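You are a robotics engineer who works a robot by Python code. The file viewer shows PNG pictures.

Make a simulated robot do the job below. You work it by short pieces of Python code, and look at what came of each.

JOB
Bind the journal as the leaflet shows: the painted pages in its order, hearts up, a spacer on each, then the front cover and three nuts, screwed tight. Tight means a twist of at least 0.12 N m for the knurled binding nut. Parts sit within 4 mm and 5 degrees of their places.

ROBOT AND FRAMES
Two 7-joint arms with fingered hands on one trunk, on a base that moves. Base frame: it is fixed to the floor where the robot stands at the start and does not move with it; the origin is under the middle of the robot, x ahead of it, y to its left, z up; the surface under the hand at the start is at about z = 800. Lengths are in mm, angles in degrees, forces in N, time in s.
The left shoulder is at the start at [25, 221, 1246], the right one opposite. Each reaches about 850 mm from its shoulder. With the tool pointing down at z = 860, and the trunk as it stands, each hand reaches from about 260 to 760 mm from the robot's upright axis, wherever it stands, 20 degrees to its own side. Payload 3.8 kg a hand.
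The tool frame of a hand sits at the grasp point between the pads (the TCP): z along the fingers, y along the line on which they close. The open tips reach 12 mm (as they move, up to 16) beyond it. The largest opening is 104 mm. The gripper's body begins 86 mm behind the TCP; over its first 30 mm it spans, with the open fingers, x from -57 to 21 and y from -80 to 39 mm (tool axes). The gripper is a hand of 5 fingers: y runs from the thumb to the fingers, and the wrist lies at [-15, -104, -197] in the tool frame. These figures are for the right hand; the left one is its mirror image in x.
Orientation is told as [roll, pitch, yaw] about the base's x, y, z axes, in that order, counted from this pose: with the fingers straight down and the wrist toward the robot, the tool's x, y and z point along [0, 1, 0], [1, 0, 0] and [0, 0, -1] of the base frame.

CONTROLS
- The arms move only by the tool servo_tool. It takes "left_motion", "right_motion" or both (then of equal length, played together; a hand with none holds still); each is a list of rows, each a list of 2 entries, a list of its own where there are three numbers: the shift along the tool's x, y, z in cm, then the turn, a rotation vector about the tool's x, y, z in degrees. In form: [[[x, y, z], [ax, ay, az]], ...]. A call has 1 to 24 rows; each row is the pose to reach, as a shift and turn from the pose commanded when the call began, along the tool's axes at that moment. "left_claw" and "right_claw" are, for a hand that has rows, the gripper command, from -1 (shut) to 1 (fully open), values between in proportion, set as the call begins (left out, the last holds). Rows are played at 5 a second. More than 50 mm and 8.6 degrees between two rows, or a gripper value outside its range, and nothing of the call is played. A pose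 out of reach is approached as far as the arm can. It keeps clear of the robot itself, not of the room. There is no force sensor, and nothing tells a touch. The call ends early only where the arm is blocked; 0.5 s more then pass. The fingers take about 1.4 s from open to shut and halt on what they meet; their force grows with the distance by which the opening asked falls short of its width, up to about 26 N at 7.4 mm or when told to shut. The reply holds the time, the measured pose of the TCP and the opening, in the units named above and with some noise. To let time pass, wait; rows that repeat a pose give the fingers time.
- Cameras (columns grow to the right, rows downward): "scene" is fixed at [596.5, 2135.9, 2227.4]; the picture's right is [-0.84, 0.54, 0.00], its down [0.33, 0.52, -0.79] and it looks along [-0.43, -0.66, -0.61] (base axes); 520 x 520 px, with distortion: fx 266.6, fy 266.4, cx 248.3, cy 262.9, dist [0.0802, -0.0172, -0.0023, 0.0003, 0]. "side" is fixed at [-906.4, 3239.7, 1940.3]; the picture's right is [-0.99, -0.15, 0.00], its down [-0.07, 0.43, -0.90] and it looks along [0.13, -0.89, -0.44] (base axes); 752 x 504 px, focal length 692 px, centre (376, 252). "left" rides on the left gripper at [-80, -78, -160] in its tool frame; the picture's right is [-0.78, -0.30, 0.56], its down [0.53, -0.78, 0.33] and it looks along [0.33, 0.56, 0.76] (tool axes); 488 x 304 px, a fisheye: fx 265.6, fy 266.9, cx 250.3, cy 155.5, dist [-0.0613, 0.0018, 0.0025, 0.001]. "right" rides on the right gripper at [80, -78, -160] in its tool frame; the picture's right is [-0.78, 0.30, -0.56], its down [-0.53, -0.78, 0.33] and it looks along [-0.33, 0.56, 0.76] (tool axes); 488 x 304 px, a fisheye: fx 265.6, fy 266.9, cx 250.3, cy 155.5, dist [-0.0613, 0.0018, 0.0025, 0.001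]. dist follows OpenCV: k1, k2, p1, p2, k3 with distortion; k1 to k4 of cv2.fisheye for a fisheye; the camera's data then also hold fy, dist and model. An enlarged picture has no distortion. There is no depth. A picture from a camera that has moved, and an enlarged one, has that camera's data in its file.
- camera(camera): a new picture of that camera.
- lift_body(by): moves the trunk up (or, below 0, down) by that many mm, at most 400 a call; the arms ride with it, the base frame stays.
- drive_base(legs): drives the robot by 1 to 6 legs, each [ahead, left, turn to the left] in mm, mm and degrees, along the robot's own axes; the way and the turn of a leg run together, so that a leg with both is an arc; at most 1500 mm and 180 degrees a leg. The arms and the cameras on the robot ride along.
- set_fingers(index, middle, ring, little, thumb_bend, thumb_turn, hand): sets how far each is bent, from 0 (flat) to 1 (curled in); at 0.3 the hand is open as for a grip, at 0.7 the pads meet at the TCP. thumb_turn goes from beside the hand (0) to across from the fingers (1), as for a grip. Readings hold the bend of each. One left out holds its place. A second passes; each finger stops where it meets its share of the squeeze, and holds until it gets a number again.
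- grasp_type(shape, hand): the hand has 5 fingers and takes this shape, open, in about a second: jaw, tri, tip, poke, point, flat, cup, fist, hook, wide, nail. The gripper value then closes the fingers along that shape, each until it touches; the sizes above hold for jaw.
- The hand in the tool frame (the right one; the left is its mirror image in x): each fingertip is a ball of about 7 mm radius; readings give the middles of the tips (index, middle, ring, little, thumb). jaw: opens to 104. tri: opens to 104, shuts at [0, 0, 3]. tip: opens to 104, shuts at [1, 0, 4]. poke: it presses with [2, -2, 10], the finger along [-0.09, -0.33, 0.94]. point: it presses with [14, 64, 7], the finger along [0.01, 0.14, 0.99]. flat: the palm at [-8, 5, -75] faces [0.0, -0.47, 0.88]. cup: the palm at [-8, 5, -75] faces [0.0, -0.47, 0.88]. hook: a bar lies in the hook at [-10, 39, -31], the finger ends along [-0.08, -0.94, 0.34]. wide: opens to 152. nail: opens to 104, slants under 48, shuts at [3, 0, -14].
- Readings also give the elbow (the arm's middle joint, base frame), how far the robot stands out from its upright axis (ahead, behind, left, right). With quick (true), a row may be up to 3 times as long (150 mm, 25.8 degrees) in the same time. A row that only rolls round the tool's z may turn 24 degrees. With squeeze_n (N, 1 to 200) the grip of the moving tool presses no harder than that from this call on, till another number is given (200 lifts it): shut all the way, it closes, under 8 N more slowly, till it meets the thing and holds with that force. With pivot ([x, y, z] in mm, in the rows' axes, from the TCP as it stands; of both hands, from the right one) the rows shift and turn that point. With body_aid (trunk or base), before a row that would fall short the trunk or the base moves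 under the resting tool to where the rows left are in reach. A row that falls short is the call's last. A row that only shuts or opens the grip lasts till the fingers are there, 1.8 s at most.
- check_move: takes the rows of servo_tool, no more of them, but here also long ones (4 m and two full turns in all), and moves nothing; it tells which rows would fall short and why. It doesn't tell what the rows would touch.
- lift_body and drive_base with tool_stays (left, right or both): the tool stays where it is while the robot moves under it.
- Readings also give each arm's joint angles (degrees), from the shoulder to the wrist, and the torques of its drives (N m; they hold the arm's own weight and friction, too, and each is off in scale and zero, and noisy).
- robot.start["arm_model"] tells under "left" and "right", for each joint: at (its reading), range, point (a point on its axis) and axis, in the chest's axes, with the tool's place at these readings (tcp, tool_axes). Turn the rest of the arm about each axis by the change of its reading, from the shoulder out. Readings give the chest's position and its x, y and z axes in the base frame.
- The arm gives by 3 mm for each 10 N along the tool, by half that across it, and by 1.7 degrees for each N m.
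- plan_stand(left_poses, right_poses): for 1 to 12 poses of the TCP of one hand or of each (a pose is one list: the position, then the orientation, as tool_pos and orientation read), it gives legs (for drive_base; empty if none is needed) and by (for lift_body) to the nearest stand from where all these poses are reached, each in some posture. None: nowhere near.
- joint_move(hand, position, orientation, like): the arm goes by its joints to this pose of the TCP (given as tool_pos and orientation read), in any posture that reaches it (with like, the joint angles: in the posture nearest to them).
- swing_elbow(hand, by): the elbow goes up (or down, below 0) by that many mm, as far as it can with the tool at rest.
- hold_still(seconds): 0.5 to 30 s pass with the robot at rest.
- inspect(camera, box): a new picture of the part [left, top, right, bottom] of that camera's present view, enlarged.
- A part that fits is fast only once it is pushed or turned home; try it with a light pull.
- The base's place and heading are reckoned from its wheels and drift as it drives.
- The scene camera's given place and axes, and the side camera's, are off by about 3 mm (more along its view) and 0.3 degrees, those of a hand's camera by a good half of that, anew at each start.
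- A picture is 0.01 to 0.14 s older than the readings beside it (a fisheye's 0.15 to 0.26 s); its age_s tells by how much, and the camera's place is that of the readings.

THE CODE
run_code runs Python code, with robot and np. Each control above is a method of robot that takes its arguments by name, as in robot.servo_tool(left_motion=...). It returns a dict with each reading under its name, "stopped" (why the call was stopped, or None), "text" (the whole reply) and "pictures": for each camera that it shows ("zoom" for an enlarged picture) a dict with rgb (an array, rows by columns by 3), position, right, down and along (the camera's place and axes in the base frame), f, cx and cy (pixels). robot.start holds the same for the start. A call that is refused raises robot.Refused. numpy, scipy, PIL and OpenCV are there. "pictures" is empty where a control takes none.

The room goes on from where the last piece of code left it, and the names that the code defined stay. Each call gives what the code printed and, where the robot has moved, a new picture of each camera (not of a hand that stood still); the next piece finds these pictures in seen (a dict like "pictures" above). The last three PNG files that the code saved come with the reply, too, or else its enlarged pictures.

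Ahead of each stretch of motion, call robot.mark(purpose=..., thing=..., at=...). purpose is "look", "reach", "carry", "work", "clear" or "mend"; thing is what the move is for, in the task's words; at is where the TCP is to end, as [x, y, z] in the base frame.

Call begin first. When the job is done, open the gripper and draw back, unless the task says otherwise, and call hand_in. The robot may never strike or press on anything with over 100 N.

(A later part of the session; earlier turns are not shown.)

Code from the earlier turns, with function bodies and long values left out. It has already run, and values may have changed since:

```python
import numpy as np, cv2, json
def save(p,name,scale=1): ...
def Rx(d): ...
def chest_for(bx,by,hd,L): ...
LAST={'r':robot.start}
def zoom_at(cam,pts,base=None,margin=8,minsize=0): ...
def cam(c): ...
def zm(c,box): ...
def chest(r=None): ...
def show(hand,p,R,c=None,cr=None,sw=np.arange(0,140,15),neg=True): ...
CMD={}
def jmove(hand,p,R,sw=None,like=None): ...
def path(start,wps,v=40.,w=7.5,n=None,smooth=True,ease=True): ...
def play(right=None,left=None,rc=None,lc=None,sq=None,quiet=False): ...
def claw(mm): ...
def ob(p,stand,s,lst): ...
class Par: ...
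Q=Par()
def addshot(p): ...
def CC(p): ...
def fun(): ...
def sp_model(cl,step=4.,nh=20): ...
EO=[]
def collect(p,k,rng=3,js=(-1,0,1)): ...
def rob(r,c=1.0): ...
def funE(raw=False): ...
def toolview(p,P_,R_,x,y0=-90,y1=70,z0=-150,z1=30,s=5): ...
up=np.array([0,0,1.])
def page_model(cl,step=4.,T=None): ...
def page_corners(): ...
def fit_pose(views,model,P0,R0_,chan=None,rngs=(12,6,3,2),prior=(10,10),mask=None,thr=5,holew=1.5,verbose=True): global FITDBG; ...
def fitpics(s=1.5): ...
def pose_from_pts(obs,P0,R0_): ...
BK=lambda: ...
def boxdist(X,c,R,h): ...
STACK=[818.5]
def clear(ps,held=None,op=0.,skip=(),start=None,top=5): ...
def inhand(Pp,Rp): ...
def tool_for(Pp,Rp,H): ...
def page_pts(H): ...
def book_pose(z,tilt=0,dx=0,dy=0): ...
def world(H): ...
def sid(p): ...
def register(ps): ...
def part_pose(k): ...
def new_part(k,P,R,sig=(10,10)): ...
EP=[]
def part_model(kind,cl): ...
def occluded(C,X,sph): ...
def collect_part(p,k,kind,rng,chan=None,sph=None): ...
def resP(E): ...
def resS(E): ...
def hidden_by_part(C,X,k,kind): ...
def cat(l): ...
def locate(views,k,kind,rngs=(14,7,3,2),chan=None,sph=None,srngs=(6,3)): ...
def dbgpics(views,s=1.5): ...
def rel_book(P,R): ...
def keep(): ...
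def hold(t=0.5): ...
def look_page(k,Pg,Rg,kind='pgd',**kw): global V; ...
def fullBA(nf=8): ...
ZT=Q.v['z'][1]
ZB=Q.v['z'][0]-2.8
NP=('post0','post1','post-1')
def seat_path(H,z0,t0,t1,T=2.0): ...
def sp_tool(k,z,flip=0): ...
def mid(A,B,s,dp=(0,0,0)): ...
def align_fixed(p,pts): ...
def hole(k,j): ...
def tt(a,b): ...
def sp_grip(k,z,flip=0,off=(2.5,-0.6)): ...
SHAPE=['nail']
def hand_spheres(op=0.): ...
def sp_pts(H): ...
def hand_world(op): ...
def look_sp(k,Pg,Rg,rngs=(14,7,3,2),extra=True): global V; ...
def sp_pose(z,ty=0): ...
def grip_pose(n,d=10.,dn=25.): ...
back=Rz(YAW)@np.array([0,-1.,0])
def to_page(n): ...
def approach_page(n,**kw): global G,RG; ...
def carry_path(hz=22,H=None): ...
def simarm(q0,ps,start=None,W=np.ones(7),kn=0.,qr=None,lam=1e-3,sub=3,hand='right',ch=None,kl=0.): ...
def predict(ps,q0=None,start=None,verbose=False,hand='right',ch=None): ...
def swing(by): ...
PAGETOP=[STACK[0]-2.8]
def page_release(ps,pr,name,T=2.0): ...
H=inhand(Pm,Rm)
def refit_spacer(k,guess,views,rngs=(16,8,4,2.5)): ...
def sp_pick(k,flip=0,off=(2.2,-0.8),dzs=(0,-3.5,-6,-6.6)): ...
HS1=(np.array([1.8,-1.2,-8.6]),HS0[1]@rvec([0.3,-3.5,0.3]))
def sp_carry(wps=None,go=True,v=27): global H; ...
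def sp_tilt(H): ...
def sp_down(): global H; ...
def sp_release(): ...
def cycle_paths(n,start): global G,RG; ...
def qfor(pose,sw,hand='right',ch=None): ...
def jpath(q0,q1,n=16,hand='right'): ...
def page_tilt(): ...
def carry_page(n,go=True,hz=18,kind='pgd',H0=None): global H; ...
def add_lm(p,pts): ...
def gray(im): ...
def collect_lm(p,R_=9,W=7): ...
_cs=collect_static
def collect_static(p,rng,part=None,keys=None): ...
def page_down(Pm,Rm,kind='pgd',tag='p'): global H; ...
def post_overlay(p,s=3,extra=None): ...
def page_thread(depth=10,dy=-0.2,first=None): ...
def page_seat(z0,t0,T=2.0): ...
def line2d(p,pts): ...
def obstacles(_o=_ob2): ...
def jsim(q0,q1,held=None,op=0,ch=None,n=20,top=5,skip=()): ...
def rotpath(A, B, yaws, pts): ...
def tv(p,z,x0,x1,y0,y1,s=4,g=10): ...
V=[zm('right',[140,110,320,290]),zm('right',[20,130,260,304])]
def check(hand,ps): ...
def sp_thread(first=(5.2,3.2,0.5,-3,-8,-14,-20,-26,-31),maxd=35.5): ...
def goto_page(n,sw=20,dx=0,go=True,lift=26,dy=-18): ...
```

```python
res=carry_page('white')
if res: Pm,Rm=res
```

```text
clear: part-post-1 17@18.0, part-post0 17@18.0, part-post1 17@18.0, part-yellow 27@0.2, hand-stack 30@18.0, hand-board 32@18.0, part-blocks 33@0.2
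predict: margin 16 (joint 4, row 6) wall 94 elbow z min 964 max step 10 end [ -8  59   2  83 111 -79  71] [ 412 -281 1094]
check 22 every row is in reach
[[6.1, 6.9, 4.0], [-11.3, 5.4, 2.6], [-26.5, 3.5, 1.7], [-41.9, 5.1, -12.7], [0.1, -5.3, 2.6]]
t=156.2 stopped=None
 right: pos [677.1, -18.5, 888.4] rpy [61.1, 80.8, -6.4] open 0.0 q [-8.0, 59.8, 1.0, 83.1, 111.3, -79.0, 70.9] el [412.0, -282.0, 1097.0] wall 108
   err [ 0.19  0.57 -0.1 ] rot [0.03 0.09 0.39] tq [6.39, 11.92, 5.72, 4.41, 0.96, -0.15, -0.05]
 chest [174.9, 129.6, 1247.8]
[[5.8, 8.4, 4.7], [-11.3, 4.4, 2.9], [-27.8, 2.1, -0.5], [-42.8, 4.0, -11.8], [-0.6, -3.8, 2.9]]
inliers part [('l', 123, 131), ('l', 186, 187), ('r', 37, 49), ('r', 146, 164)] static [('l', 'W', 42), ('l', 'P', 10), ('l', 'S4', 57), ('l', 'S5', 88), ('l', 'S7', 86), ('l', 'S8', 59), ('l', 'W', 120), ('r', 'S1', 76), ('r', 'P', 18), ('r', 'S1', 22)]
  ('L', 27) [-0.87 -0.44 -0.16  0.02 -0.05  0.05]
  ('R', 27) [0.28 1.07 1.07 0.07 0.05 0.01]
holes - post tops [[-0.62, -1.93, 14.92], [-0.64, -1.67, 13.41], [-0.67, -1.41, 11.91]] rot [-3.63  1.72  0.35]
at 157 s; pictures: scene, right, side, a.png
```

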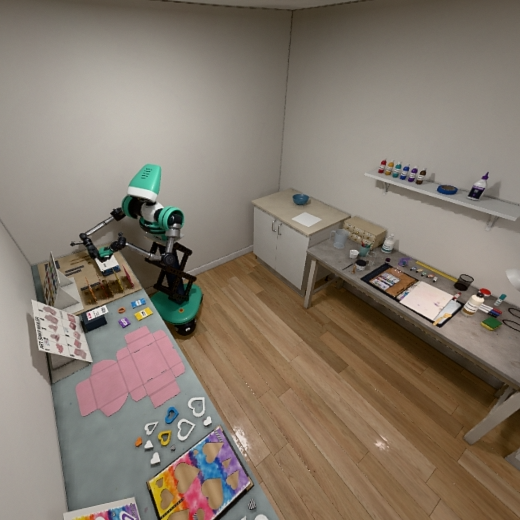

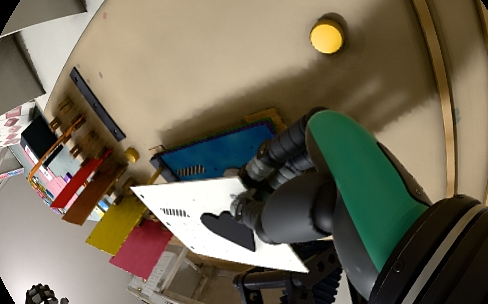

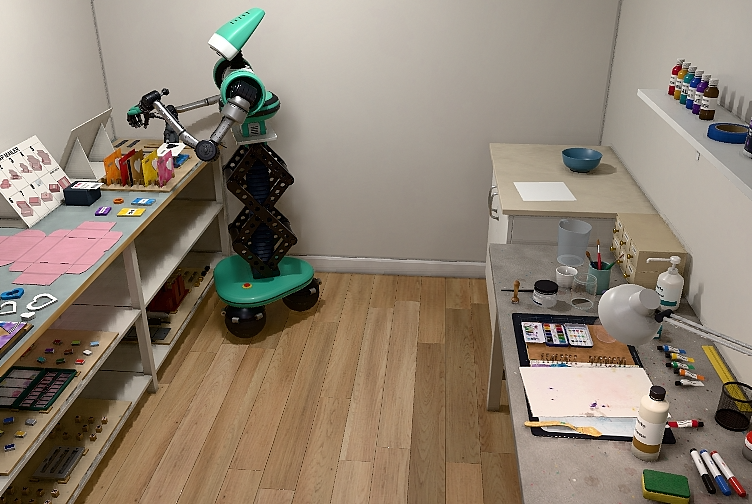

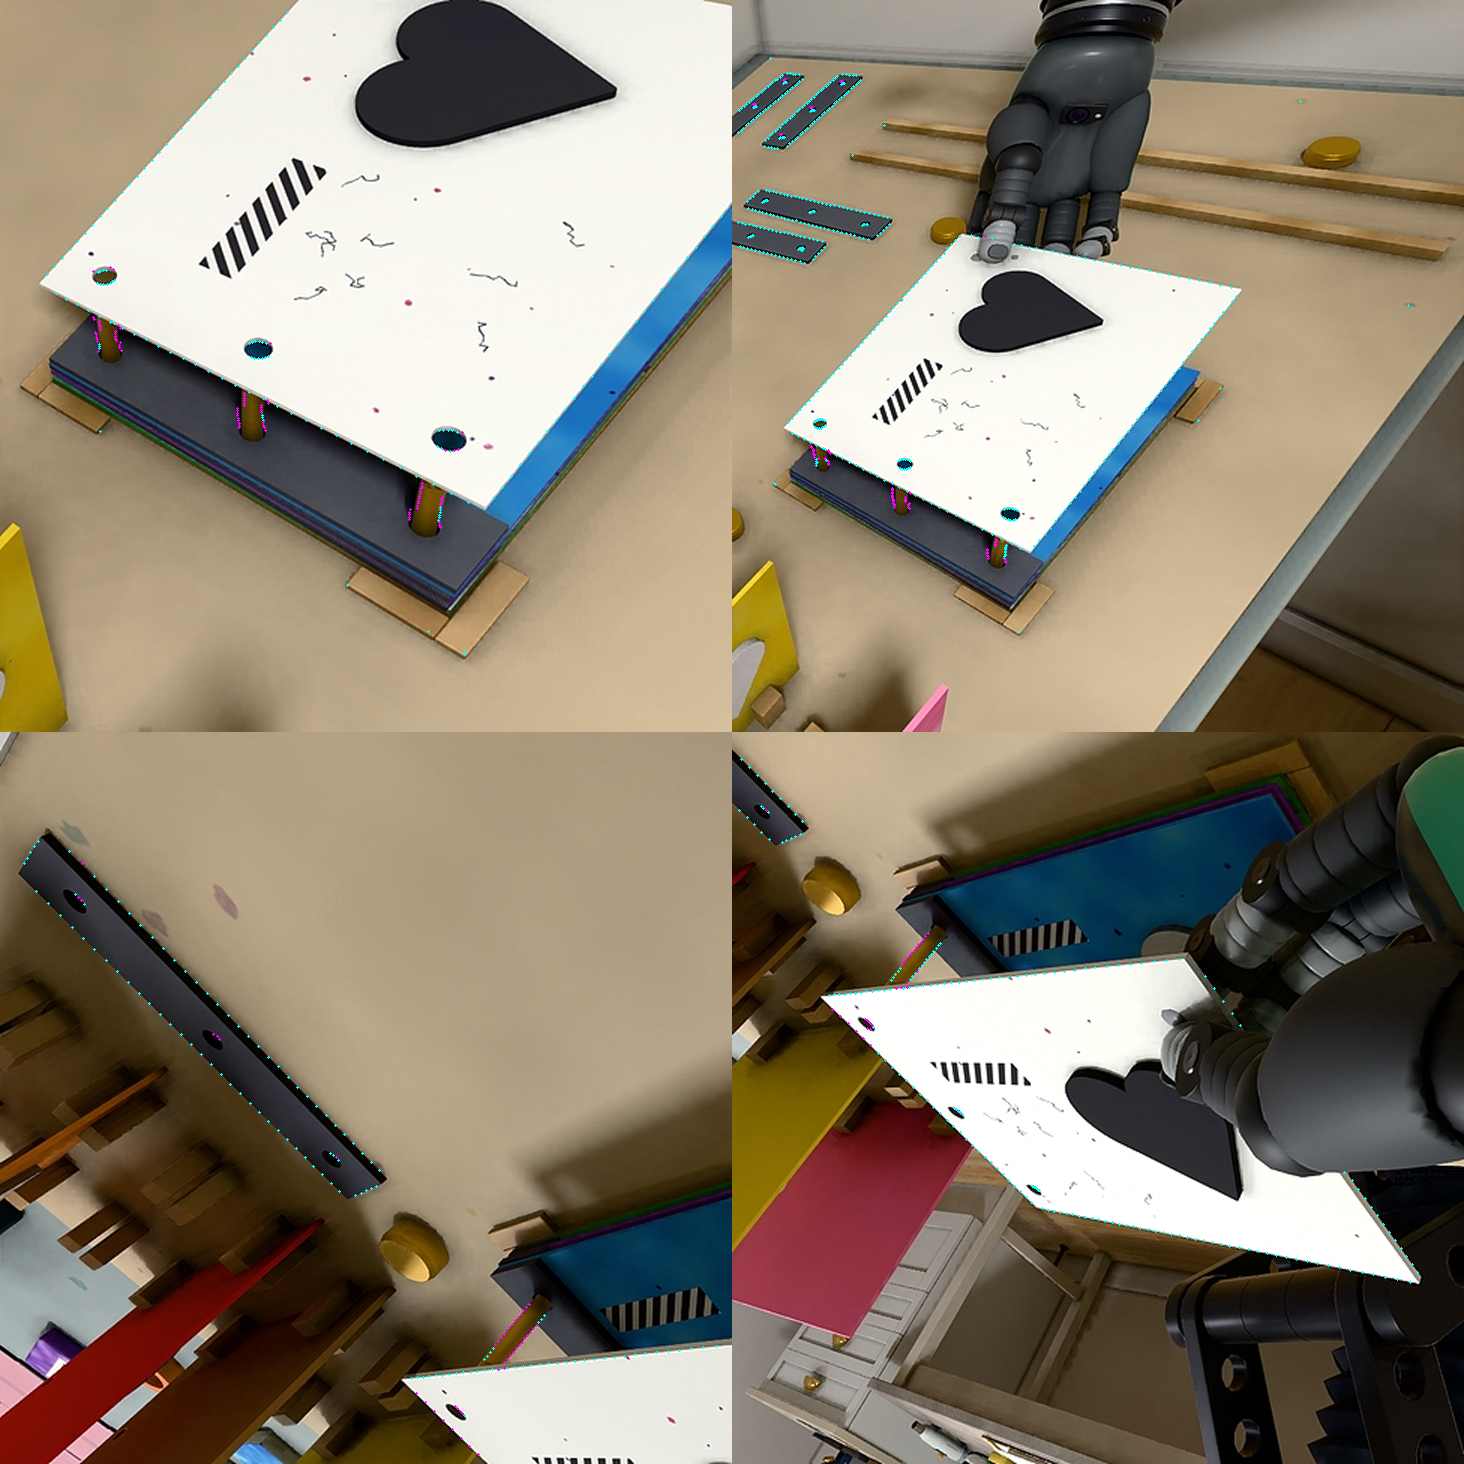

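```python
Pm,Rm=page_down(Pm,Rm); save(np.hstack([V[0]['rgb'],V[3]['rgb']]),'a.png',1.4)
```

```text
t=157.4 stopped=None
 right: pos [676.7, -18.5, 879.4] rpy [66.4, 79.2, -1.9] open 0.0 q [-8.9, 58.4, 1.4, 82.9, 110.8, -77.3, 68.9] el [408.7, -280.7, 1088.5] wall 110
   err [ 0.31 -0.77 -0.33] rot [ 0.09  0.12 -0.02] tq [5.7, 11.36, 5.5, 4.78, 0.95, -0.12, -0.06]
 chest [174.9, 129.6, 1247.8]
[[5.8, 8.4, 4.7], [-11.3, 4.4, 2.9], [-27.8, 2.1, -0.5], [-42.8, 4.0, -11.8], [-0.6, -3.8, 2.9]]
inliers part [('l', 126, 144), ('l', 187, 187), ('r', 37, 51), ('r', 138, 159)] static [('l', 'W', 60), ('l', 'S4', 57), ('l', 'S5', 88), ('l', 'S7', 86), ('l', 'S8', 59), ('l', 'W', 120), ('r', 'S1', 76), ('r', 'S1', 21)]
  ('L', 28) [ 0.11  0.06 -0.14 -0.01 -0.01 -0.02]
  ('R', 28) [-0.49  0.24  1.14  0.02  0.05  0.03]
holes - post tops [[-0.6, -0.12, 2.89], [-0.6, -0.03, 3.04], [-0.6, 0.05, 3.2]] rot [-3.53 -0.18  0.09]
at 158 s; pictures: scene, right, side, a.png
```

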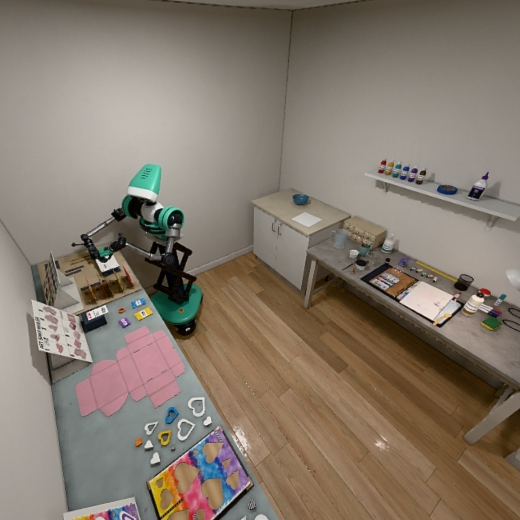

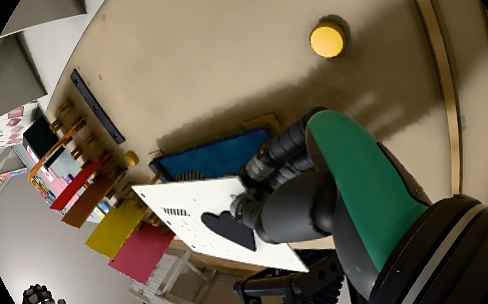

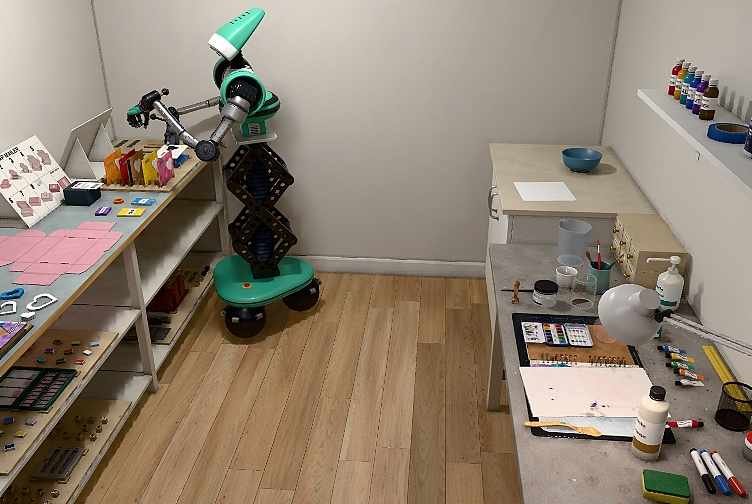

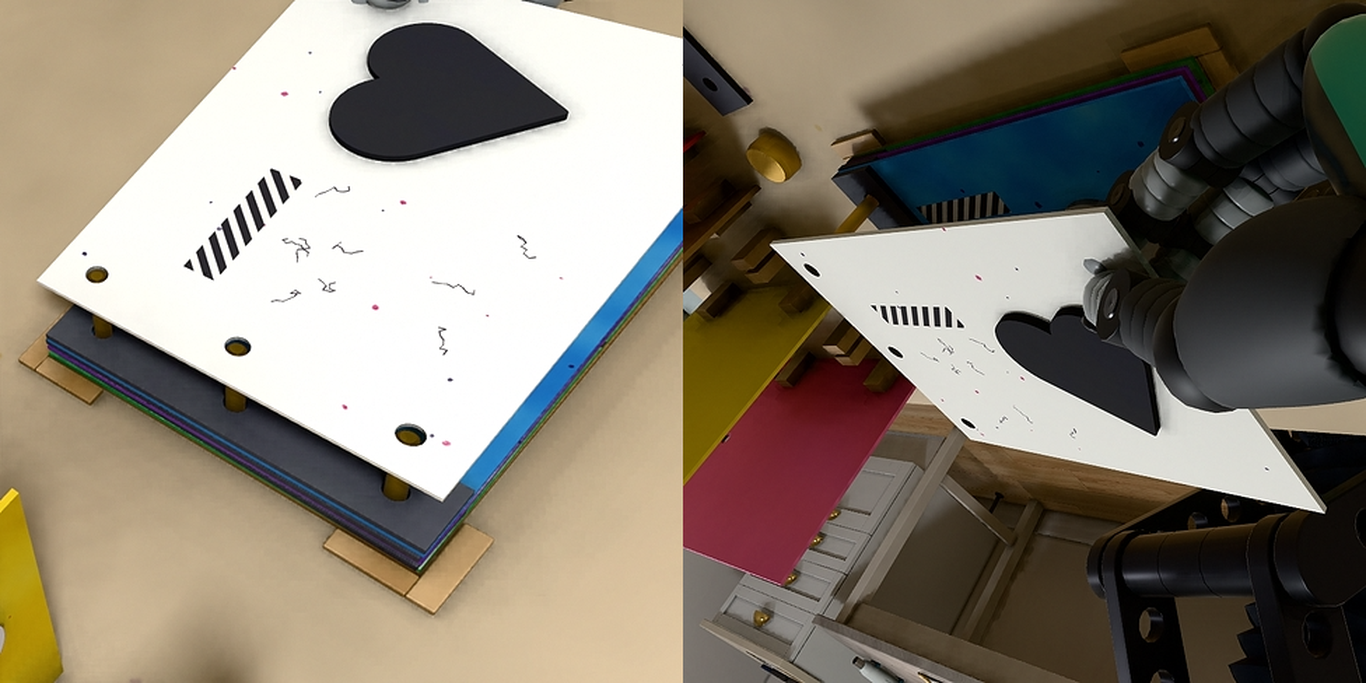

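```python
tt_=page_thread(depth=10); ps,pr=page_seat(ZT-10,tt_)
```

```text
t=159.2 stopped=None
 right: pos [676.4, -17.9, 869.7] rpy [60.8, 79.1, -7.8] open 0.0 q [-8.3, 58.0, 0.3, 82.2, 109.5, -76.5, 69.0] el [409.6, -279.9, 1089.4] wall 110
   err [-0.36 -0.11  0.89] rot [-0.13 -0.02 -0.32] tq [6.28, 11.53, 5.34, 4.19, 0.94, -0.06, -0.05]
 chest [175.0, 129.6, 1247.8]
[[5.8, 8.4, 4.7], [-11.3, 4.4, 2.9], [-27.8, 2.1, -0.5], [-42.8, 4.0, -11.8], [-0.6, -3.8, 2.9]]
tilt 10.850298985455241 z 867.2588419716966
clear: part-spine 2@3.0, part-stack 5@3.0, hand-stack 11@0.2, hand-board 12@0.2, part-board 20@3.0
clear: hand-stack 6@0.2, hand-board 13@0.2, hand-N2 29@0.2, hand-rails 42@8.0, hand-N3 98@8.0
predict: margin 39 (joint 6, row 1) wall 89 elbow z min 1092 max step 4 end [-13  70  -1  92  98 -72  84] [ 424 -301 1141]
at 159 s; pictures: scene, right, side, b.png
```

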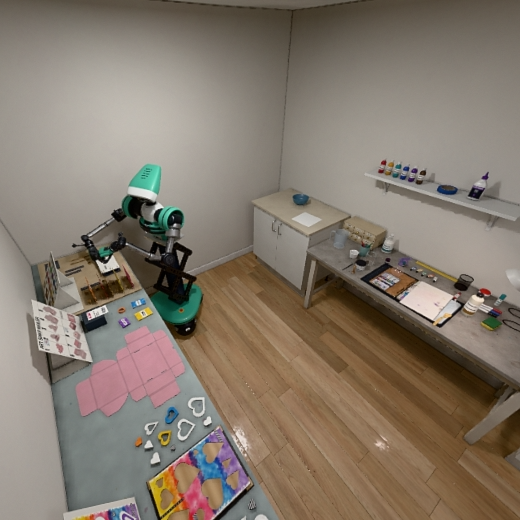

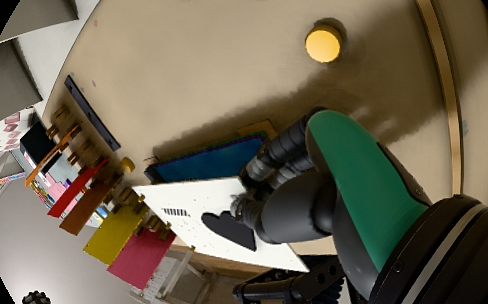

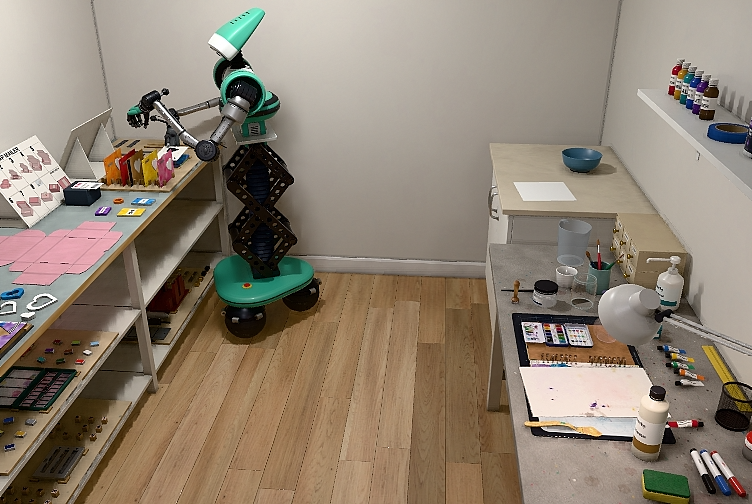

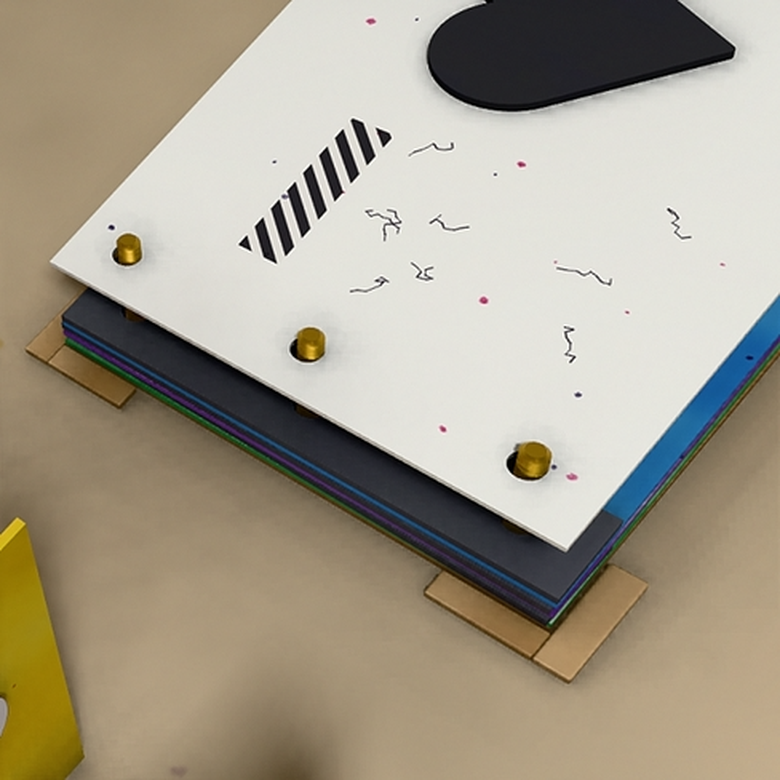

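```python
def page_seat(z0,t0,T=2.0,tl=15,back_=36,verbose=True,down=5):
    b,Rb=BK()
    for extra in range(0,14):
        zt=max(854.5,PAGETOP[0]+30)+extra; t1=10.
        for i in range(3): t1=np.degrees(np.arcsin((zt-(STACK[0]+T+13*np.sin(np.radians(t1))+1.2))/157))
        ps=seat_path(H,z0,t0,t1,T); P1,R1=ps[-1]; Rw=Rb@Rx(-tl)@Rb.T@R1
        pr=path(ps[-1],[(P1+[0,0,-down]-Rb[:,1]*8,Rw),(P1+[0,0,-down-1]-Rb[:,1]*back_,Rw)],v=7,w=5,ease=False)
        o=obstacles(); S=hand_spheres(16); m=min((boxdist(S[:,:3]@R.T+P,*o[k])-S[:,3]).min() for P,R in [ps[-1]]+pr for k in('board','stack'))
        if m>5: break
    print('tilt',t1,'z',zt); clear(ps,page_pts(H),skip=NP); clear(pr,op=16,start=ps[-1]); predict(ps+pr); return ps,pr
for tl in(15,8,4,0): print(tl); ps,pr=page_seat(ZT-10,tt_,tl=tl,back_=30)
```

```text
15
tilt 10.850298985455241 z 867.2588419716966
clear: part-spine 2@3.0, part-stack 5@3.0, hand-stack 11@0.2, hand-board 12@0.2, part-board 20@3.0
clear: hand-stack 6@0.2, hand-board 13@0.2, hand-N2 29@0.2, hand-rails 45@7.0, hand-N3 102@7.0
predict: margin 39 (joint 6, row 1) wall 90 elbow z min 1092 max step 4 end [-12  70  -2  92  97 -72  85] [ 425 -300 1139]
8
tilt 10.850298985455241 z 867.2588419716966
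clear: part-spine 2@3.0, part-stack 5@3.0, hand-stack 11@0.2, hand-board 12@0.2, part-board 20@3.0
clear: hand-stack 5@0.8, hand-board 13@0.2, hand-N2 29@0.2, hand-rails 34@5.0, hand-N3 97@5.0
predict: margin 39 (joint 6, row 1) wall 94 elbow z min 1092 max step 4 end [-12  66   0  88 102 -73  78] [ 417 -296 1124]
4
tilt 11.19386234255959 z 868.2588419716966
clear: part-spine 2@3.0, part-stack 5@3.0, hand-stack 11@0.2, hand-board 12@0.2, part-board 20@3.0
clear: hand-stack 6@1.0, hand-board 13@5.0, hand-N2 27@5.0, hand-rails 30@5.0, hand-N3 96@5.0
predict: margin 39 (joint 6, row 1) wall 97 elbow z min 1093 max step 2 end [-12  64   1  86 105 -75  74] [ 414 -293 1115]
0
tilt 11.537833874455705 z 869.2588419716966
clear: part-spine 2@3.0, part-stack 5@3.0, hand-stack 11@0.2, hand-board 13@0.2, part-board 20@3.0
clear: hand-stack 5@1.0, hand-board 9@5.0, hand-N2 26@5.0, hand-rails 27@5.0, hand-wall 89@5.0
predict: margin 39 (joint 6, row 8) wall 101 elbow z min 1093 max step 2 end [-11  62   1  83 107 -76  71] [ 412 -289 1107]
at 159 s; pictures: none, as the robot has not moved
```

```python
ps,pr=page_seat(ZT-10,tt_,tl=4,back_=34); page_release(ps,pr,'white page')
```

```text
tilt 11.19386234255959 z 868.2588419716966
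clear: part-spine 2@3.0, part-stack 5@3.0, hand-stack 11@0.2, hand-board 12@0.2, part-board 20@3.0
clear: hand-stack 5@1.0, hand-board 13@6.0, hand-N2 27@6.0, hand-rails 28@6.0, hand-N3 93@6.0
predict: margin 39 (joint 6, row 1) wall 97 elbow z min 1093 max step 2 end [-12  64   1  85 105 -75  74] [ 414 -293 1116]
t=162.0 stopped=None
 right: pos [678.4, -48.4, 862.1] rpy [22.0, 73.7, -45.5] open 15.3 q [-12.2, 65.0, 0.5, 85.3, 106.1, -73.9, 73.5] el [414.9, -294.2, 1117.8] wall 96
   err [-0.35  0.6  -0.01] rot [ 0.39  0.09 -0.19] tq [6.13, 12.22, 5.73, 4.21, 0.83, -0.17, -0.01]
 chest [174.9, 129.7, 1247.2]
at 162 s; pictures: scene, right, side, a.png
```

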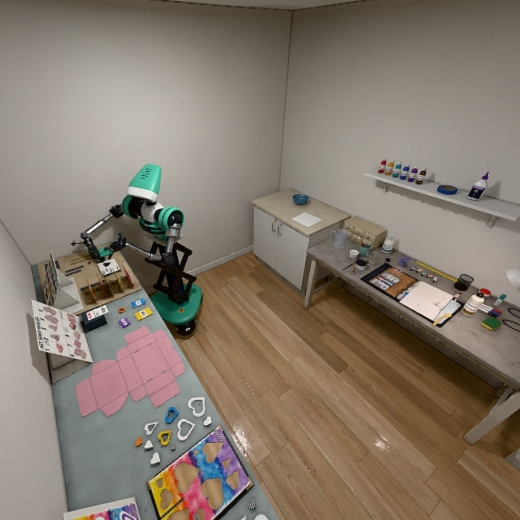

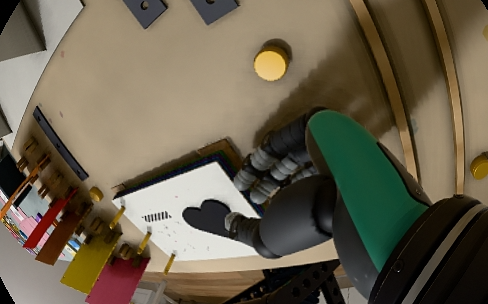

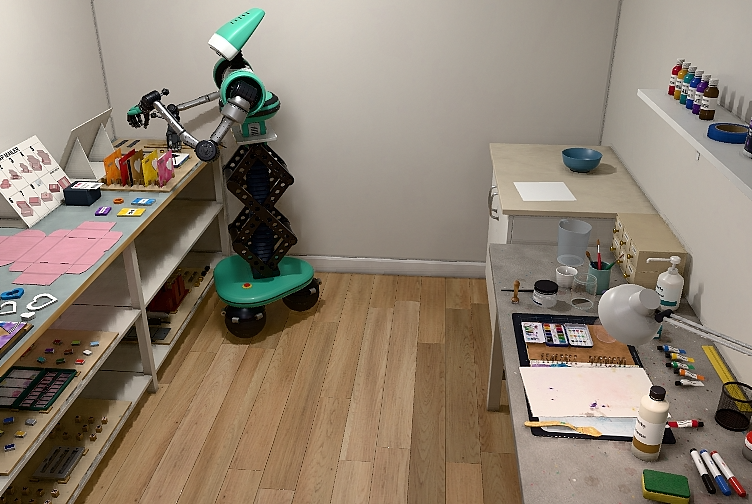

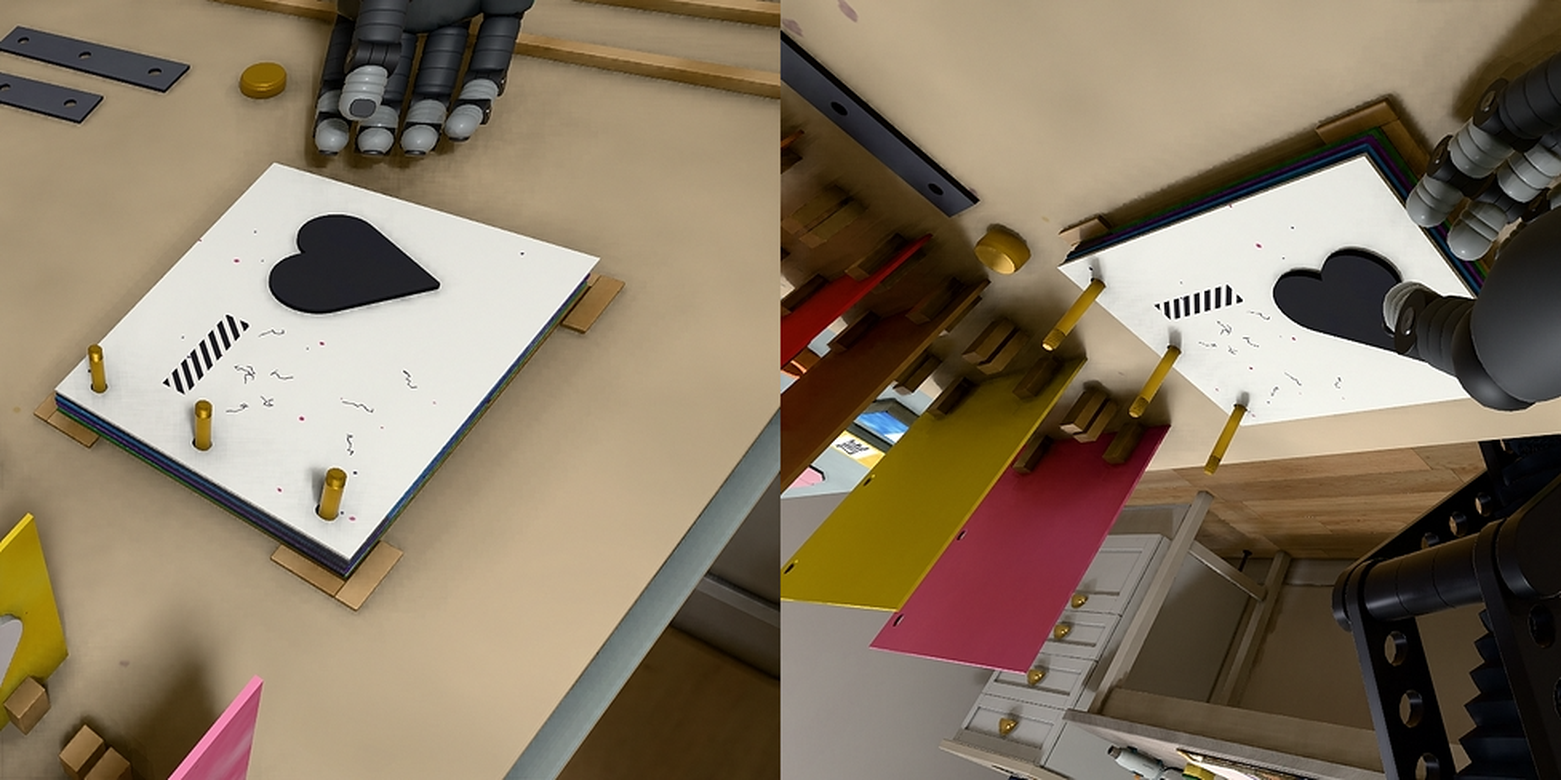

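```python
SHAPE[0]='nail'
print(chest()[0],chest_for(188.6,135.8,25.4,0)[0])
for L in(120,150,180):
    ch=chest_for(188.6,135.8,25.4,L); print('L',L)
    g=sp_grip('S4',ZB-9); show('right',*g,*ch,sw=np.array([0,30,60]))
    pl=tool_for(*sp_pose(ZT+14,-3.5),HS1); print('  place'); show('right',*pl,*ch,sw=np.array([0,15,30,45,60]))
    print('  left'); show('left',*CMD['left'],*ch,sw=np.array([0,20,40,60]))
print('L0 hover')
for z in(960,1000,1030):
    for dx in(0,-30):
        g=sp_grip('S4',z); print(z,dx); show('right',g[0]+[dx,0,0],g[1],sw=np.array([15,45]))
```

```text
[ 174.9  129.7 1247.2] [ 175.05  129.37 1247.  ]
L 120
   0 [  60   28   21   42   37 -106  -98] m 9 el [595 -79 985] wall 301
   30 [ 59  39  -6  42  67 -98 -92] m 17 el [ 591 -120  996] wall 260
   60 [ 65  50 -38  42  95 -89 -90] m 26 el [ 592 -150 1025] wall 229
  place
   0 [  20    2   12  128   45 -123  -50] m -8 el [421 -19 840] wall 370
   15 [  17   16    7  128   57 -113  -41] m 2 el [438 -85 849] wall 303
   30 [  16   30    3  128   67 -102  -34] m 13 el [ 456 -147  875] wall 241
   45 [ 16  44  -2 128  75 -90 -30] m 16 el [ 474 -198  916] wall 188
   60 [ 18  58  -9 128  83 -77 -28] m 16 el [ 492 -237  970] wall 148
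  left
   0 [  53  -10  -10  116   39 -112    3] m 3 el [369 406 933] wall 798
   20 [  57    7  -19  116   54 -100   15] m 15 el [348 488 947] wall 881
   40 [ 65  24 -30 116  67 -86  23] m 28 el [321 558 988] wall 953
   60 [ 78  38 -46 116  77 -71  28] m 28 el [ 291  608 1051] wall 1005
L 150
   0 [  60   28   22   49   38 -112  -94] m 3 el [599 -77 948] wall 303
   30 [  58   41   -4   49   68 -102  -87] m 13 el [ 593 -127  962] wall 252
   60 [ 65  53 -36  49  96 -91 -85] m 24 el [ 592 -165  999] wall 214
  place
   0 [  25    3   12  131   48 -128  -44] m -13 el [447 -12 815] wall 376
   15 [  22   17    8  131   61 -117  -35] m -2 el [463 -79 824] wall 308
   30 [  21   31    4  131   70 -105  -30] m 10 el [ 478 -142  851] wall 244
   45 [ 20  46   0 131  78 -93 -26] m 13 el [ 493 -195  893] wall 190
   60 [ 22  60  -6 131  86 -80 -24] m 13 el [ 506 -236  949] wall 149
  left
   0 [  59  -11   -9  116   40 -115    7] m 0 el [393 411 923] wall 803
   20 [  63    6  -19  116   56 -104   18] m 11 el [372 493 937] wall 885
   40 [ 71  23 -30 116  69 -89  25] m 26 el [342 562 976] wall 956
   60 [ 83  37 -45 116  80 -74  30] m 28 el [ 307  611 1037] wall 1007
L 180
   0 [  62   28   22   55   40 -116  -91] m -1 el [607 -75 917] wall 304
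   30 [  59   43   -3   55   70 -106  -83] m 9 el [ 598 -133  932] wall 247
   60 [ 66  56 -34  55  97 -93 -81] m 22 el [ 595 -176  975] wall 204
  place
   0 [  31    4   12  133   52 -132  -38] m -17 el [476  -4 793] wall 382
   15 [  28   18    9  133   65 -121  -30] m -6 el [491 -73 803] wall 313
   30 [  26   33    5  133   74 -108  -25] m 7 el [ 503 -136  830] wall 248
   45 [ 26  47   1 133  83 -96 -22] m 11 el [ 514 -191  872] wall 193
   60 [ 26  61  -4 133  90 -83 -21] m 11 el [ 521 -234  928] wall 150
  left
   0 [  66  -12   -9  115   41 -119   10] m -4 el [416 416 916] wall 806
   20 [  70    5  -18  115   58 -107   21] m 8 el [394 497 929] wall 888
   40 [ 77  21 -29 115  71 -92  28] m 23 el [362 565 967] wall 958
   60 [ 89  36 -44 115  83 -77  32] m 29 el [ 323  613 1024] wall 1009
L0 hover
960 0
960 -30
   15 [  55   33    6   45   53 -105  -90] m 10 el [ 563 -111 1118] wall 271
   45 [ 57  45 -23  45  82 -95 -86] m 20 el [ 561 -151 1141] wall 230
1000 0
1000 -30
   15 [  57   34    5   48   55 -109  -86] m 6 el [ 568 -113 1129] wall 268
   45 [ 60  47 -24  48  83 -98 -82] m 17 el [ 564 -157 1154] wall 224
1030 0
   15 [  77   34   -6   23   53 -104  -94] m 11 el [ 593  -98 1206] wall 282
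   45 [ 80  40 -37  23  83 -99 -92] m 16 el [ 591 -112 1214] wall 268
1030 -30
   15 [  60   35    4   49   56 -111  -84] m 4 el [ 572 -115 1140] wall 266
   45 [  63   48  -26   49   84 -100  -80] m 15 el [ 567 -159 1166] wall 222
at 162 s; pictures: none, as the robot has not moved
```

```python
SHAPE[0]='jaw'
q0=np.array(LAST['r']['right_joint angles'])
for z in(895,915):
  for dx in(-45,-60):
    for sw in(35,50):
        g=sp_grip('S4',z); hov=(g[0]+[dx,-4,0],g[1])
        try: q1=qfor(hov,sw)
        except Exception as e: print(z,dx,'no'); continue
        print(z,dx,sw,q1.round()); jsim(q0,q1,op=16,top=4)
```

```text
895 -45 35 [ 47.  39.  -9.  45.  71. -94. -91.]
  jsim wall 96 tcp [(679, -49, 863), (706, -60, 866), (733, -67, 865), (765, -67, 865), (804, -57, 873), (847, -32, 895)]
clear: hand-N2 1@6.2, hand-board 10@2.8, hand-stack 15@0.2, hand-rails 23@2.5
895 -45 50 [ 49.  45. -24.  45.  85. -89. -90.]
  jsim wall 96 tcp [(679, -49, 863), (700, -53, 863), (724, -56, 861), (756, -55, 861), (798, -47, 870), (847, -32, 895)]
clear: hand-N2 -4@7.0, hand-board 6@4.2, hand-stack 15@0.2, hand-rails 22@2.8
895 -60 35 [ 41.  40.  -5.  53.  71. -95. -88.]
  jsim wall 96 tcp [(679, -49, 863), (701, -56, 868), (724, -62, 869), (753, -63, 869), (790, -54, 876), (832, -32, 895)]
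clear: hand-N2 4@6.8, hand-board 11@2.2, hand-stack 15@0.2, hand-rails 25@2.0
895 -60 50 [ 43.  47. -19.  53.  85. -89. -86.]
  jsim wall 96 tcp [(679, -49, 863), (696, -51, 866), (716, -53, 866), (745, -53, 866), (785, -47, 874), (832, -32, 895)]
clear: hand-N2 1@6.2, hand-board 9@3.5, hand-stack 15@0.2, hand-rails 25@2.2
915 -45 35 [ 47.  40.  -8.  48.  71. -96. -88.]
  jsim wall 96 tcp [(679, -49, 863), (705, -58, 870), (732, -64, 872), (765, -64, 876), (804, -54, 889), (847, -32, 915)]
clear: hand-N2 6@6.2, hand-board 12@1.8, hand-stack 15@0.2, hand-rails 25@2.0
915 -45 50 [ 50.  46. -24.  48.  85. -90. -87.]
  jsim wall 96 tcp [(679, -49, 863), (700, -52, 867), (724, -53, 869), (756, -52, 873), (798, -46, 886), (847, -32, 915)]
clear: hand-N2 2@5.8, hand-board 10@3.0, hand-stack 15@0.2, hand-rails 25@2.0
915 -60 35 [ 41.  41.  -5.  56.  72. -97. -85.]
  jsim wall 96 tcp [(679, -49, 863), (700, -54, 872), (723, -59, 876), (752, -60, 881), (790, -52, 892), (832, -32, 915)]
clear: hand-N2 10@6.5, hand-board 13@0.8, hand-stack 15@0.2, hand-rails 27@1.5
915 -60 50 [ 44.  48. -19.  56.  85. -90. -84.]
  jsim wall 96 tcp [(679, -49, 863), (695, -49, 870), (716, -51, 873), (745, -51, 878), (785, -46, 890), (832, -32, 915)]
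clear: hand-N2 6@6.0, hand-board 12@2.2, hand-stack 15@0.2, hand-rails 27@1.5
at 162 s; pictures: none, as the robot has not moved
```

```python
g=sp_grip('S4',985); hov=(g[0]+[-24,-4,0],g[1]); q1=qfor(hov,42); print(q1.round()); c=jsim(q0,q1,op=16,top=6)
if c>11:
    robot.mark(purpose='reach',thing='spacer',at=[892,-28,806])
    jmove('right',*hov,like=q1)
    r=robot.lift_body(by=-110,tool_stays='left'); LAST['r']=r; print(r['text'])
```

```text
[ 61.  44. -22.  43.  80. -98. -86.]
  jsim wall 96 tcp [(679, -49, 863), (710, -53, 876), (741, -55, 888), (778, -53, 906), (822, -46, 937), (868, -32, 985)]
clear: hand-leaflet 6@20.0, hand-N2 13@5.0, hand-board 13@0.2, hand-stack 15@0.2, hand-rails 27@1.2, hand-easel 82@20.0
at 162 s; pictures: none, as the robot has not moved
```

```python
g=sp_grip('S4',985); hov=(g[0]+[-34,-30,0],g[1]); q1=qfor(hov,42); print(q1.round()); c=jsim(q0,q1,op=16,top=6)
c2=clear([(hov[0]+[5,0,-110],hov[1])],op=16,start=hov)
if c>11 and c2>20:
    robot.mark(purpose='reach',thing='spacer',at=[892,-28,806])
    jmove('right',*hov,like=q1)
    r=robot.lift_body(by=-110,tool_stays='left'); LAST['r']=r; print(r['text'])
```

```text
[  57.   47.  -18.   46.   80. -100.  -86.]
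  jsim wall 96 tcp [(679, -49, 863), (708, -56, 879), (737, -63, 894), (773, -67, 913), (814, -67, 941), (858, -58, 985)]
clear: hand-board 13@0.2, hand-stack 15@0.2, hand-N2 18@4.8, hand-rails 27@0.8, hand-leaflet 33@20.0, hand-wall 89@4.2
clear: hand-leaflet 40@0.2, hand-board 49@1.0, hand-rails 93@1.0, hand-N2 100@1.0, hand-easel 105@0.2
t=165.3 stopped=None
 right: pos [858.9, -57.9, 982.9] rpy [0.2, -0.2, 97.2] open 15.2 q [57.0, 46.4, -16.9, 45.2, 78.6, -100.5, -86.8] el [558.6, -158.1, 1146.9] wall 224
   err [ 1.08  0.38 -2.1 ] rot [0.17 0.22 0.11] tq [15.36, 6.01, 2.62, 6.15, 0.86, 0.06, -0.05]
 chest [174.9, 129.7, 1247.6]
time: 167.7
left_tool_pos: [619.6, 320.8, 1083.5]
left_orientation: [-14.9, -14.9, -20.0]
left_opening: 11.6
left_shape: jaw
left_bend: [0.65, 0.66, 0.65, 0.65, 0.65, 1.0]
left_fingertips: [[-6.0, 13.3, 4.7], [11.0, 12.4, 3.4], [26.9, 14.3, -0.7], [43.2, 17.0, -12.3], [0.5, -13.5, 3.2]]
left_joint angles: [57.8, 8.7, -19.9, 115.6, 54.9, -98.9, 14.8]
left_joint torques: [13.44, -0.73, 3.19, 2.5, 0.04, 1.0, -0.02]
left_elbow: [344.2, 494.2, 954.5]
right_tool_pos: [857.4, -58.1, 875.0]
right_orientation: [0.2, -0.2, 97.1]
right_opening: 15.2
right_shape: jaw
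right_bend: [0.64, 0.64, 0.64, 0.64, 0.64, 1.0]
right_fingertips: [[5.8, 14.5, 3.9], [-13.0, 15.0, 4.2], [-27.7, 16.8, 0.0], [-41.3, 18.1, -11.7], [-0.5, -16.7, 2.8]]
right_joint angles: [51.5, 46.5, -1.9, 59.4, 74.8, -106.0, -81.7]
right_joint torques: [13.15, 7.62, 2.79, 6.11, 0.8, 0.16, -0.06]
right_elbow: [567.4, -164.8, 998.1]
trunk travel left (down, up): [-208.0, 248.0]
robot x, y, heading: [188.6, 135.7, 25.4]
stands out: [590.0, 393.0, 331.0, 623.0]
chest position: [202.8, 143.6, 1131.9]
chest axes: [[0.8922, 0.4212, -0.1633], [-0.4269, 0.9043, 0.0001], [0.1477, 0.0697, 0.9866]]
at 168 s; pictures: scene, right, side
```

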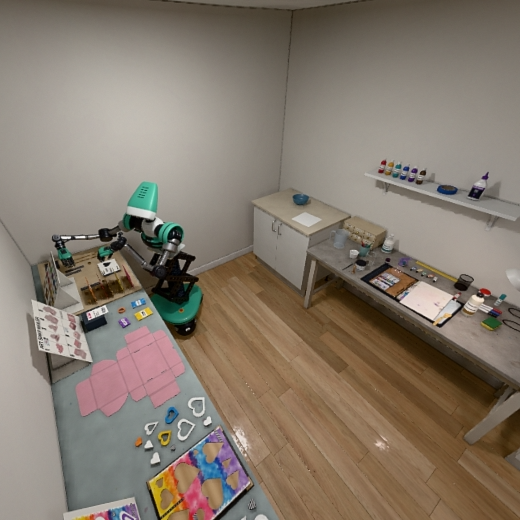

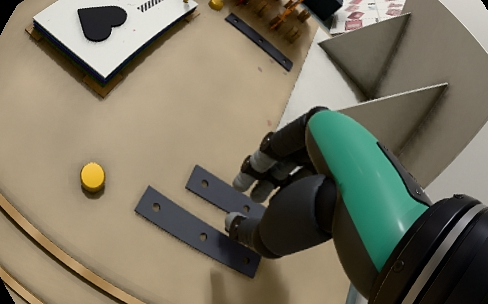

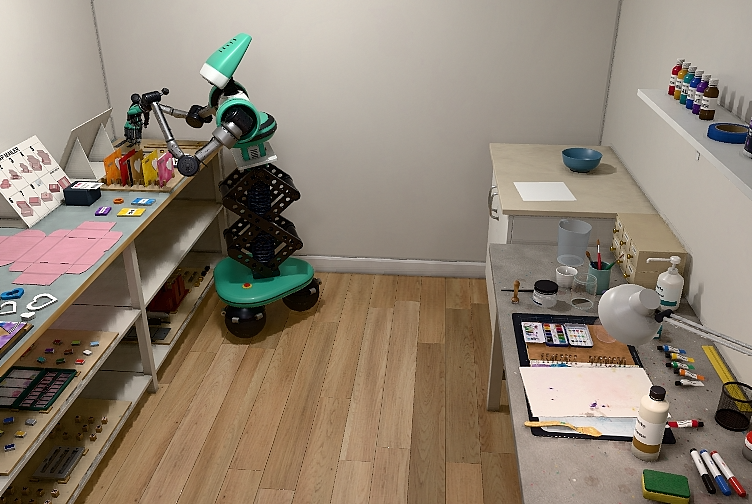

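```python
CMD['right']=(hov[0]+[0,0,-110],hov[1])
r=robot.grasp_type(shape='nail',hand='right'); LAST['r']=r; SHAPE[0]='nail'
d=path(CMD['right'],[(sp_grip('S4',ZB+26,0,(2.2,-.8))[0]+[-3,-2,0],sp_grip('S4',0)[1]),sp_grip('S4',ZB+3,0,(2.2,-0.8))],v=16)
print(len(d)); c1=clear(d[:3],op=97); c2=clear(d[3:],op=40,start=d[2]); o=predict(d+[sp_grip('S4',ZB-9)])
if min(c1,c2)>5 and check('right',d+[sp_grip('S4',ZB-10)]):
    r=play(right=d,rc=claw(32)); r=hold(); print(r['right_fingertips'],r['right_opening'])
    V=[zm('right',[140,110,320,290]),zm('right',[20,130,260,304])]
    k5=Q.v['S5'].copy()
    refit_spacer('S4',Q.v['S4'].copy(),V)
    save(V[0],'a.png',1.6); z=zoom_at('left',[np.array([889,-35,825])],cam('left'),22); save(z,'b.png',1.3)
```

```text
7
clear: hand-board 47@3.0, hand-easel 55@3.0, hand-leaflet 57@3.0, hand-rails 59@3.0, hand-N2 107@0.2
clear: hand-board 9@4.0, hand-leaflet 56@1.0, hand-easel 64@4.0, hand-rails 73@4.0, hand-N2 118@0.2
predict: margin 10 (joint 6, row 1) wall 224 elbow z min 998 max step 4 end [ 62  39 -10  38  68 -97 -93] [ 590 -117 1007]
check 8 every row is in reach
t=170.7 stopped=None
 right: pos [891.6, -28.1, 817.7] rpy [0.0, 0.1, 96.9] open 32.4 q [61.3, 39.6, -9.2, 40.0, 68.1, -98.0, -91.5] el [591.4, -119.7, 1010.7] wall 260
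   err [0.1  0.02 0.04] rot [-0.1  -0.01 -0.19] tq [15.2, 6.81, 1.8, 7.31, 0.88, -0.09, 0.0]
 chest [203.0, 143.7, 1131.9]
[[1.2, 22.4, -13.3], [-9.0, -3.9, -46.0], [-25.0, -6.4, -54.5], [-37.4, -8.2, -60.1], [2.5, -23.6, -14.6]] 33.2
S4 [888.86 -30.03   7.94] [('r', 'S4', 22), ('r', 'S5', 21), ('r', 'S4', 31), ('r', 'S5', 32)] [array([ 1.41, -0.24, -0.85, -0.02, -0.03, -0.02])]
at 171 s; pictures: scene, right, side, a.png, b.png
```

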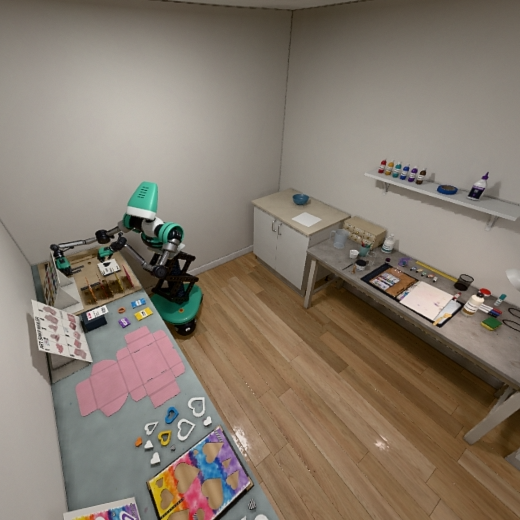

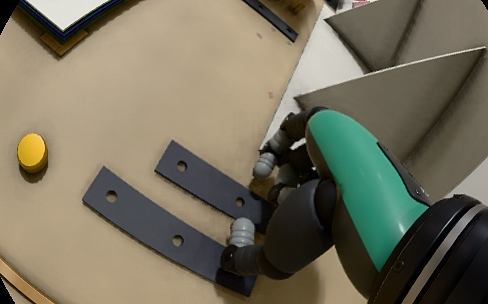

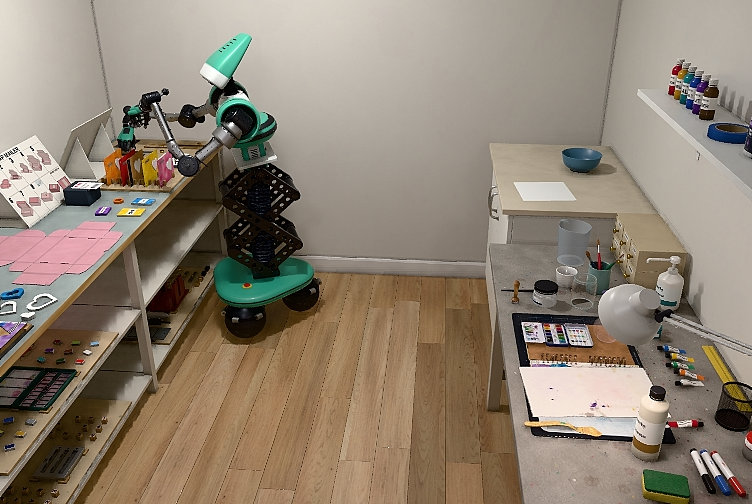

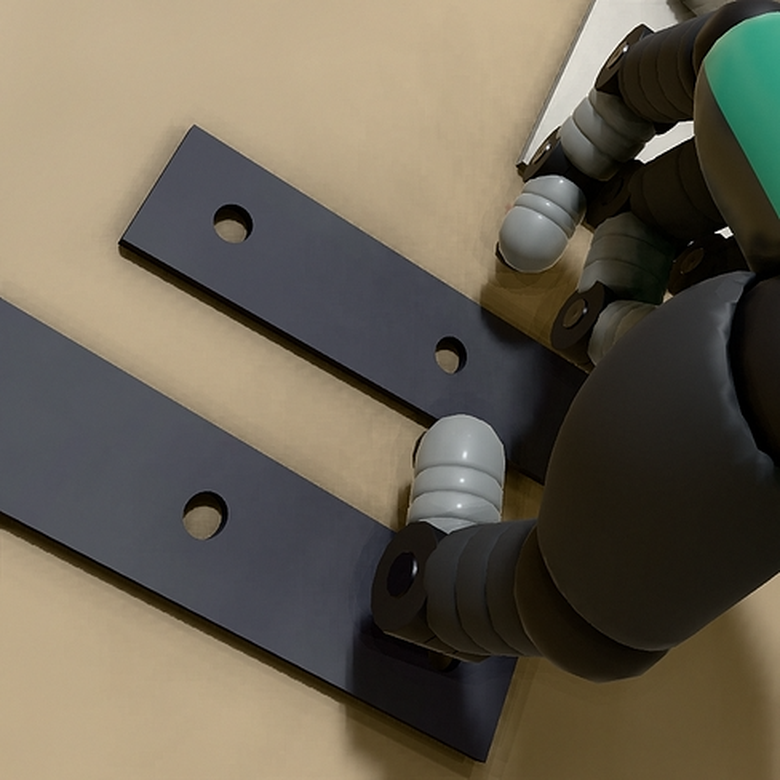

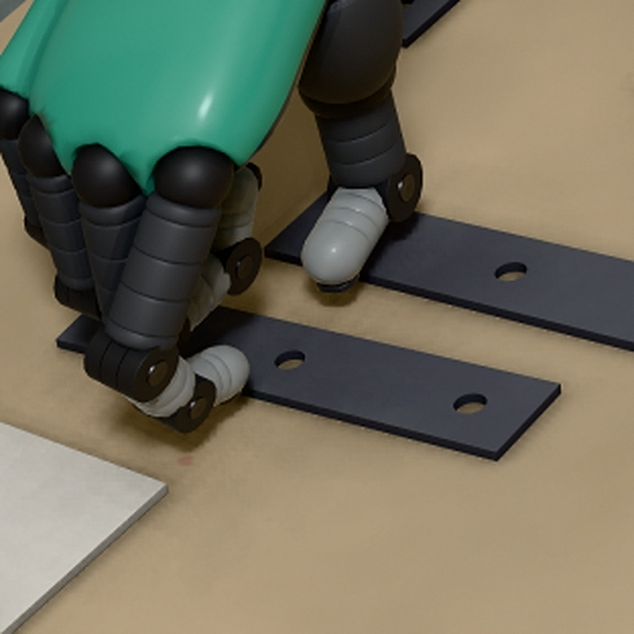

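```python
def handfit(keys,views,rngs=(8,4,2.5,2)):
    """poses of the spacers in the hand's own frame (shot shift free only in z); world values are restored"""
    register(views); s=sid(views[0]); old={k:(Q.v[k].copy(),Q.m[k].copy(),Q.s[k].copy()) for k in keys}
    Q.s[s]=np.array([.01,.01,3,.05,.05,.01])
    for k in keys: Q.m[k]=Q.v[k].copy(); Q.s[k]=np.array([10,10,5.])
    for rng in rngs:
        EO.clear(); c=max(.4,rng/5)
        for p in views: _cs(p,rng,None,keys)
        Q.solve(lambda:rob(cat(resS(EO)),c)/max(1,c)/1.5,list(keys)+[s],max_nfev=15)
    out={k:Q.v[k].copy() for k in keys}
    print(out,[(e[1],int((np.abs(r)<.7).sum()),len(r)) for e,r in zip(EO,resS(EO))],'shot',Q.v[s],'sd z',Q.sd[s][2]); EP.clear()
    im=dbgpics(views)
    for k in keys: Q.v[k],Q.m[k],Q.s[k]=old[k]
    return out,Q.v[s][2],im
try:
    out,dz,im=handfit(['S4','S5'],V); save(im,'a.png')
except Exception as e:
    import traceback; traceback.print_exc()
print(Q.v['S4'],Q.v['S5'],k5)
```

```text
{'S4': array([887.38, -32.66,   7.12]), 'S5': array([860.24, -80.45,   3.99])} [('S4', 45, 49), ('S5', 34, 37), ('S4', 42, 55), ('S5', 52, 57)] shot [ 0.    0.   -6.35 -0.    0.    0.  ] sd z 0.4996607117118886
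[888.86 -30.03   7.94] [864.2  -78.98   3.97] [864.2  -78.98   3.97]
at 171 s; pictures: a.png
```

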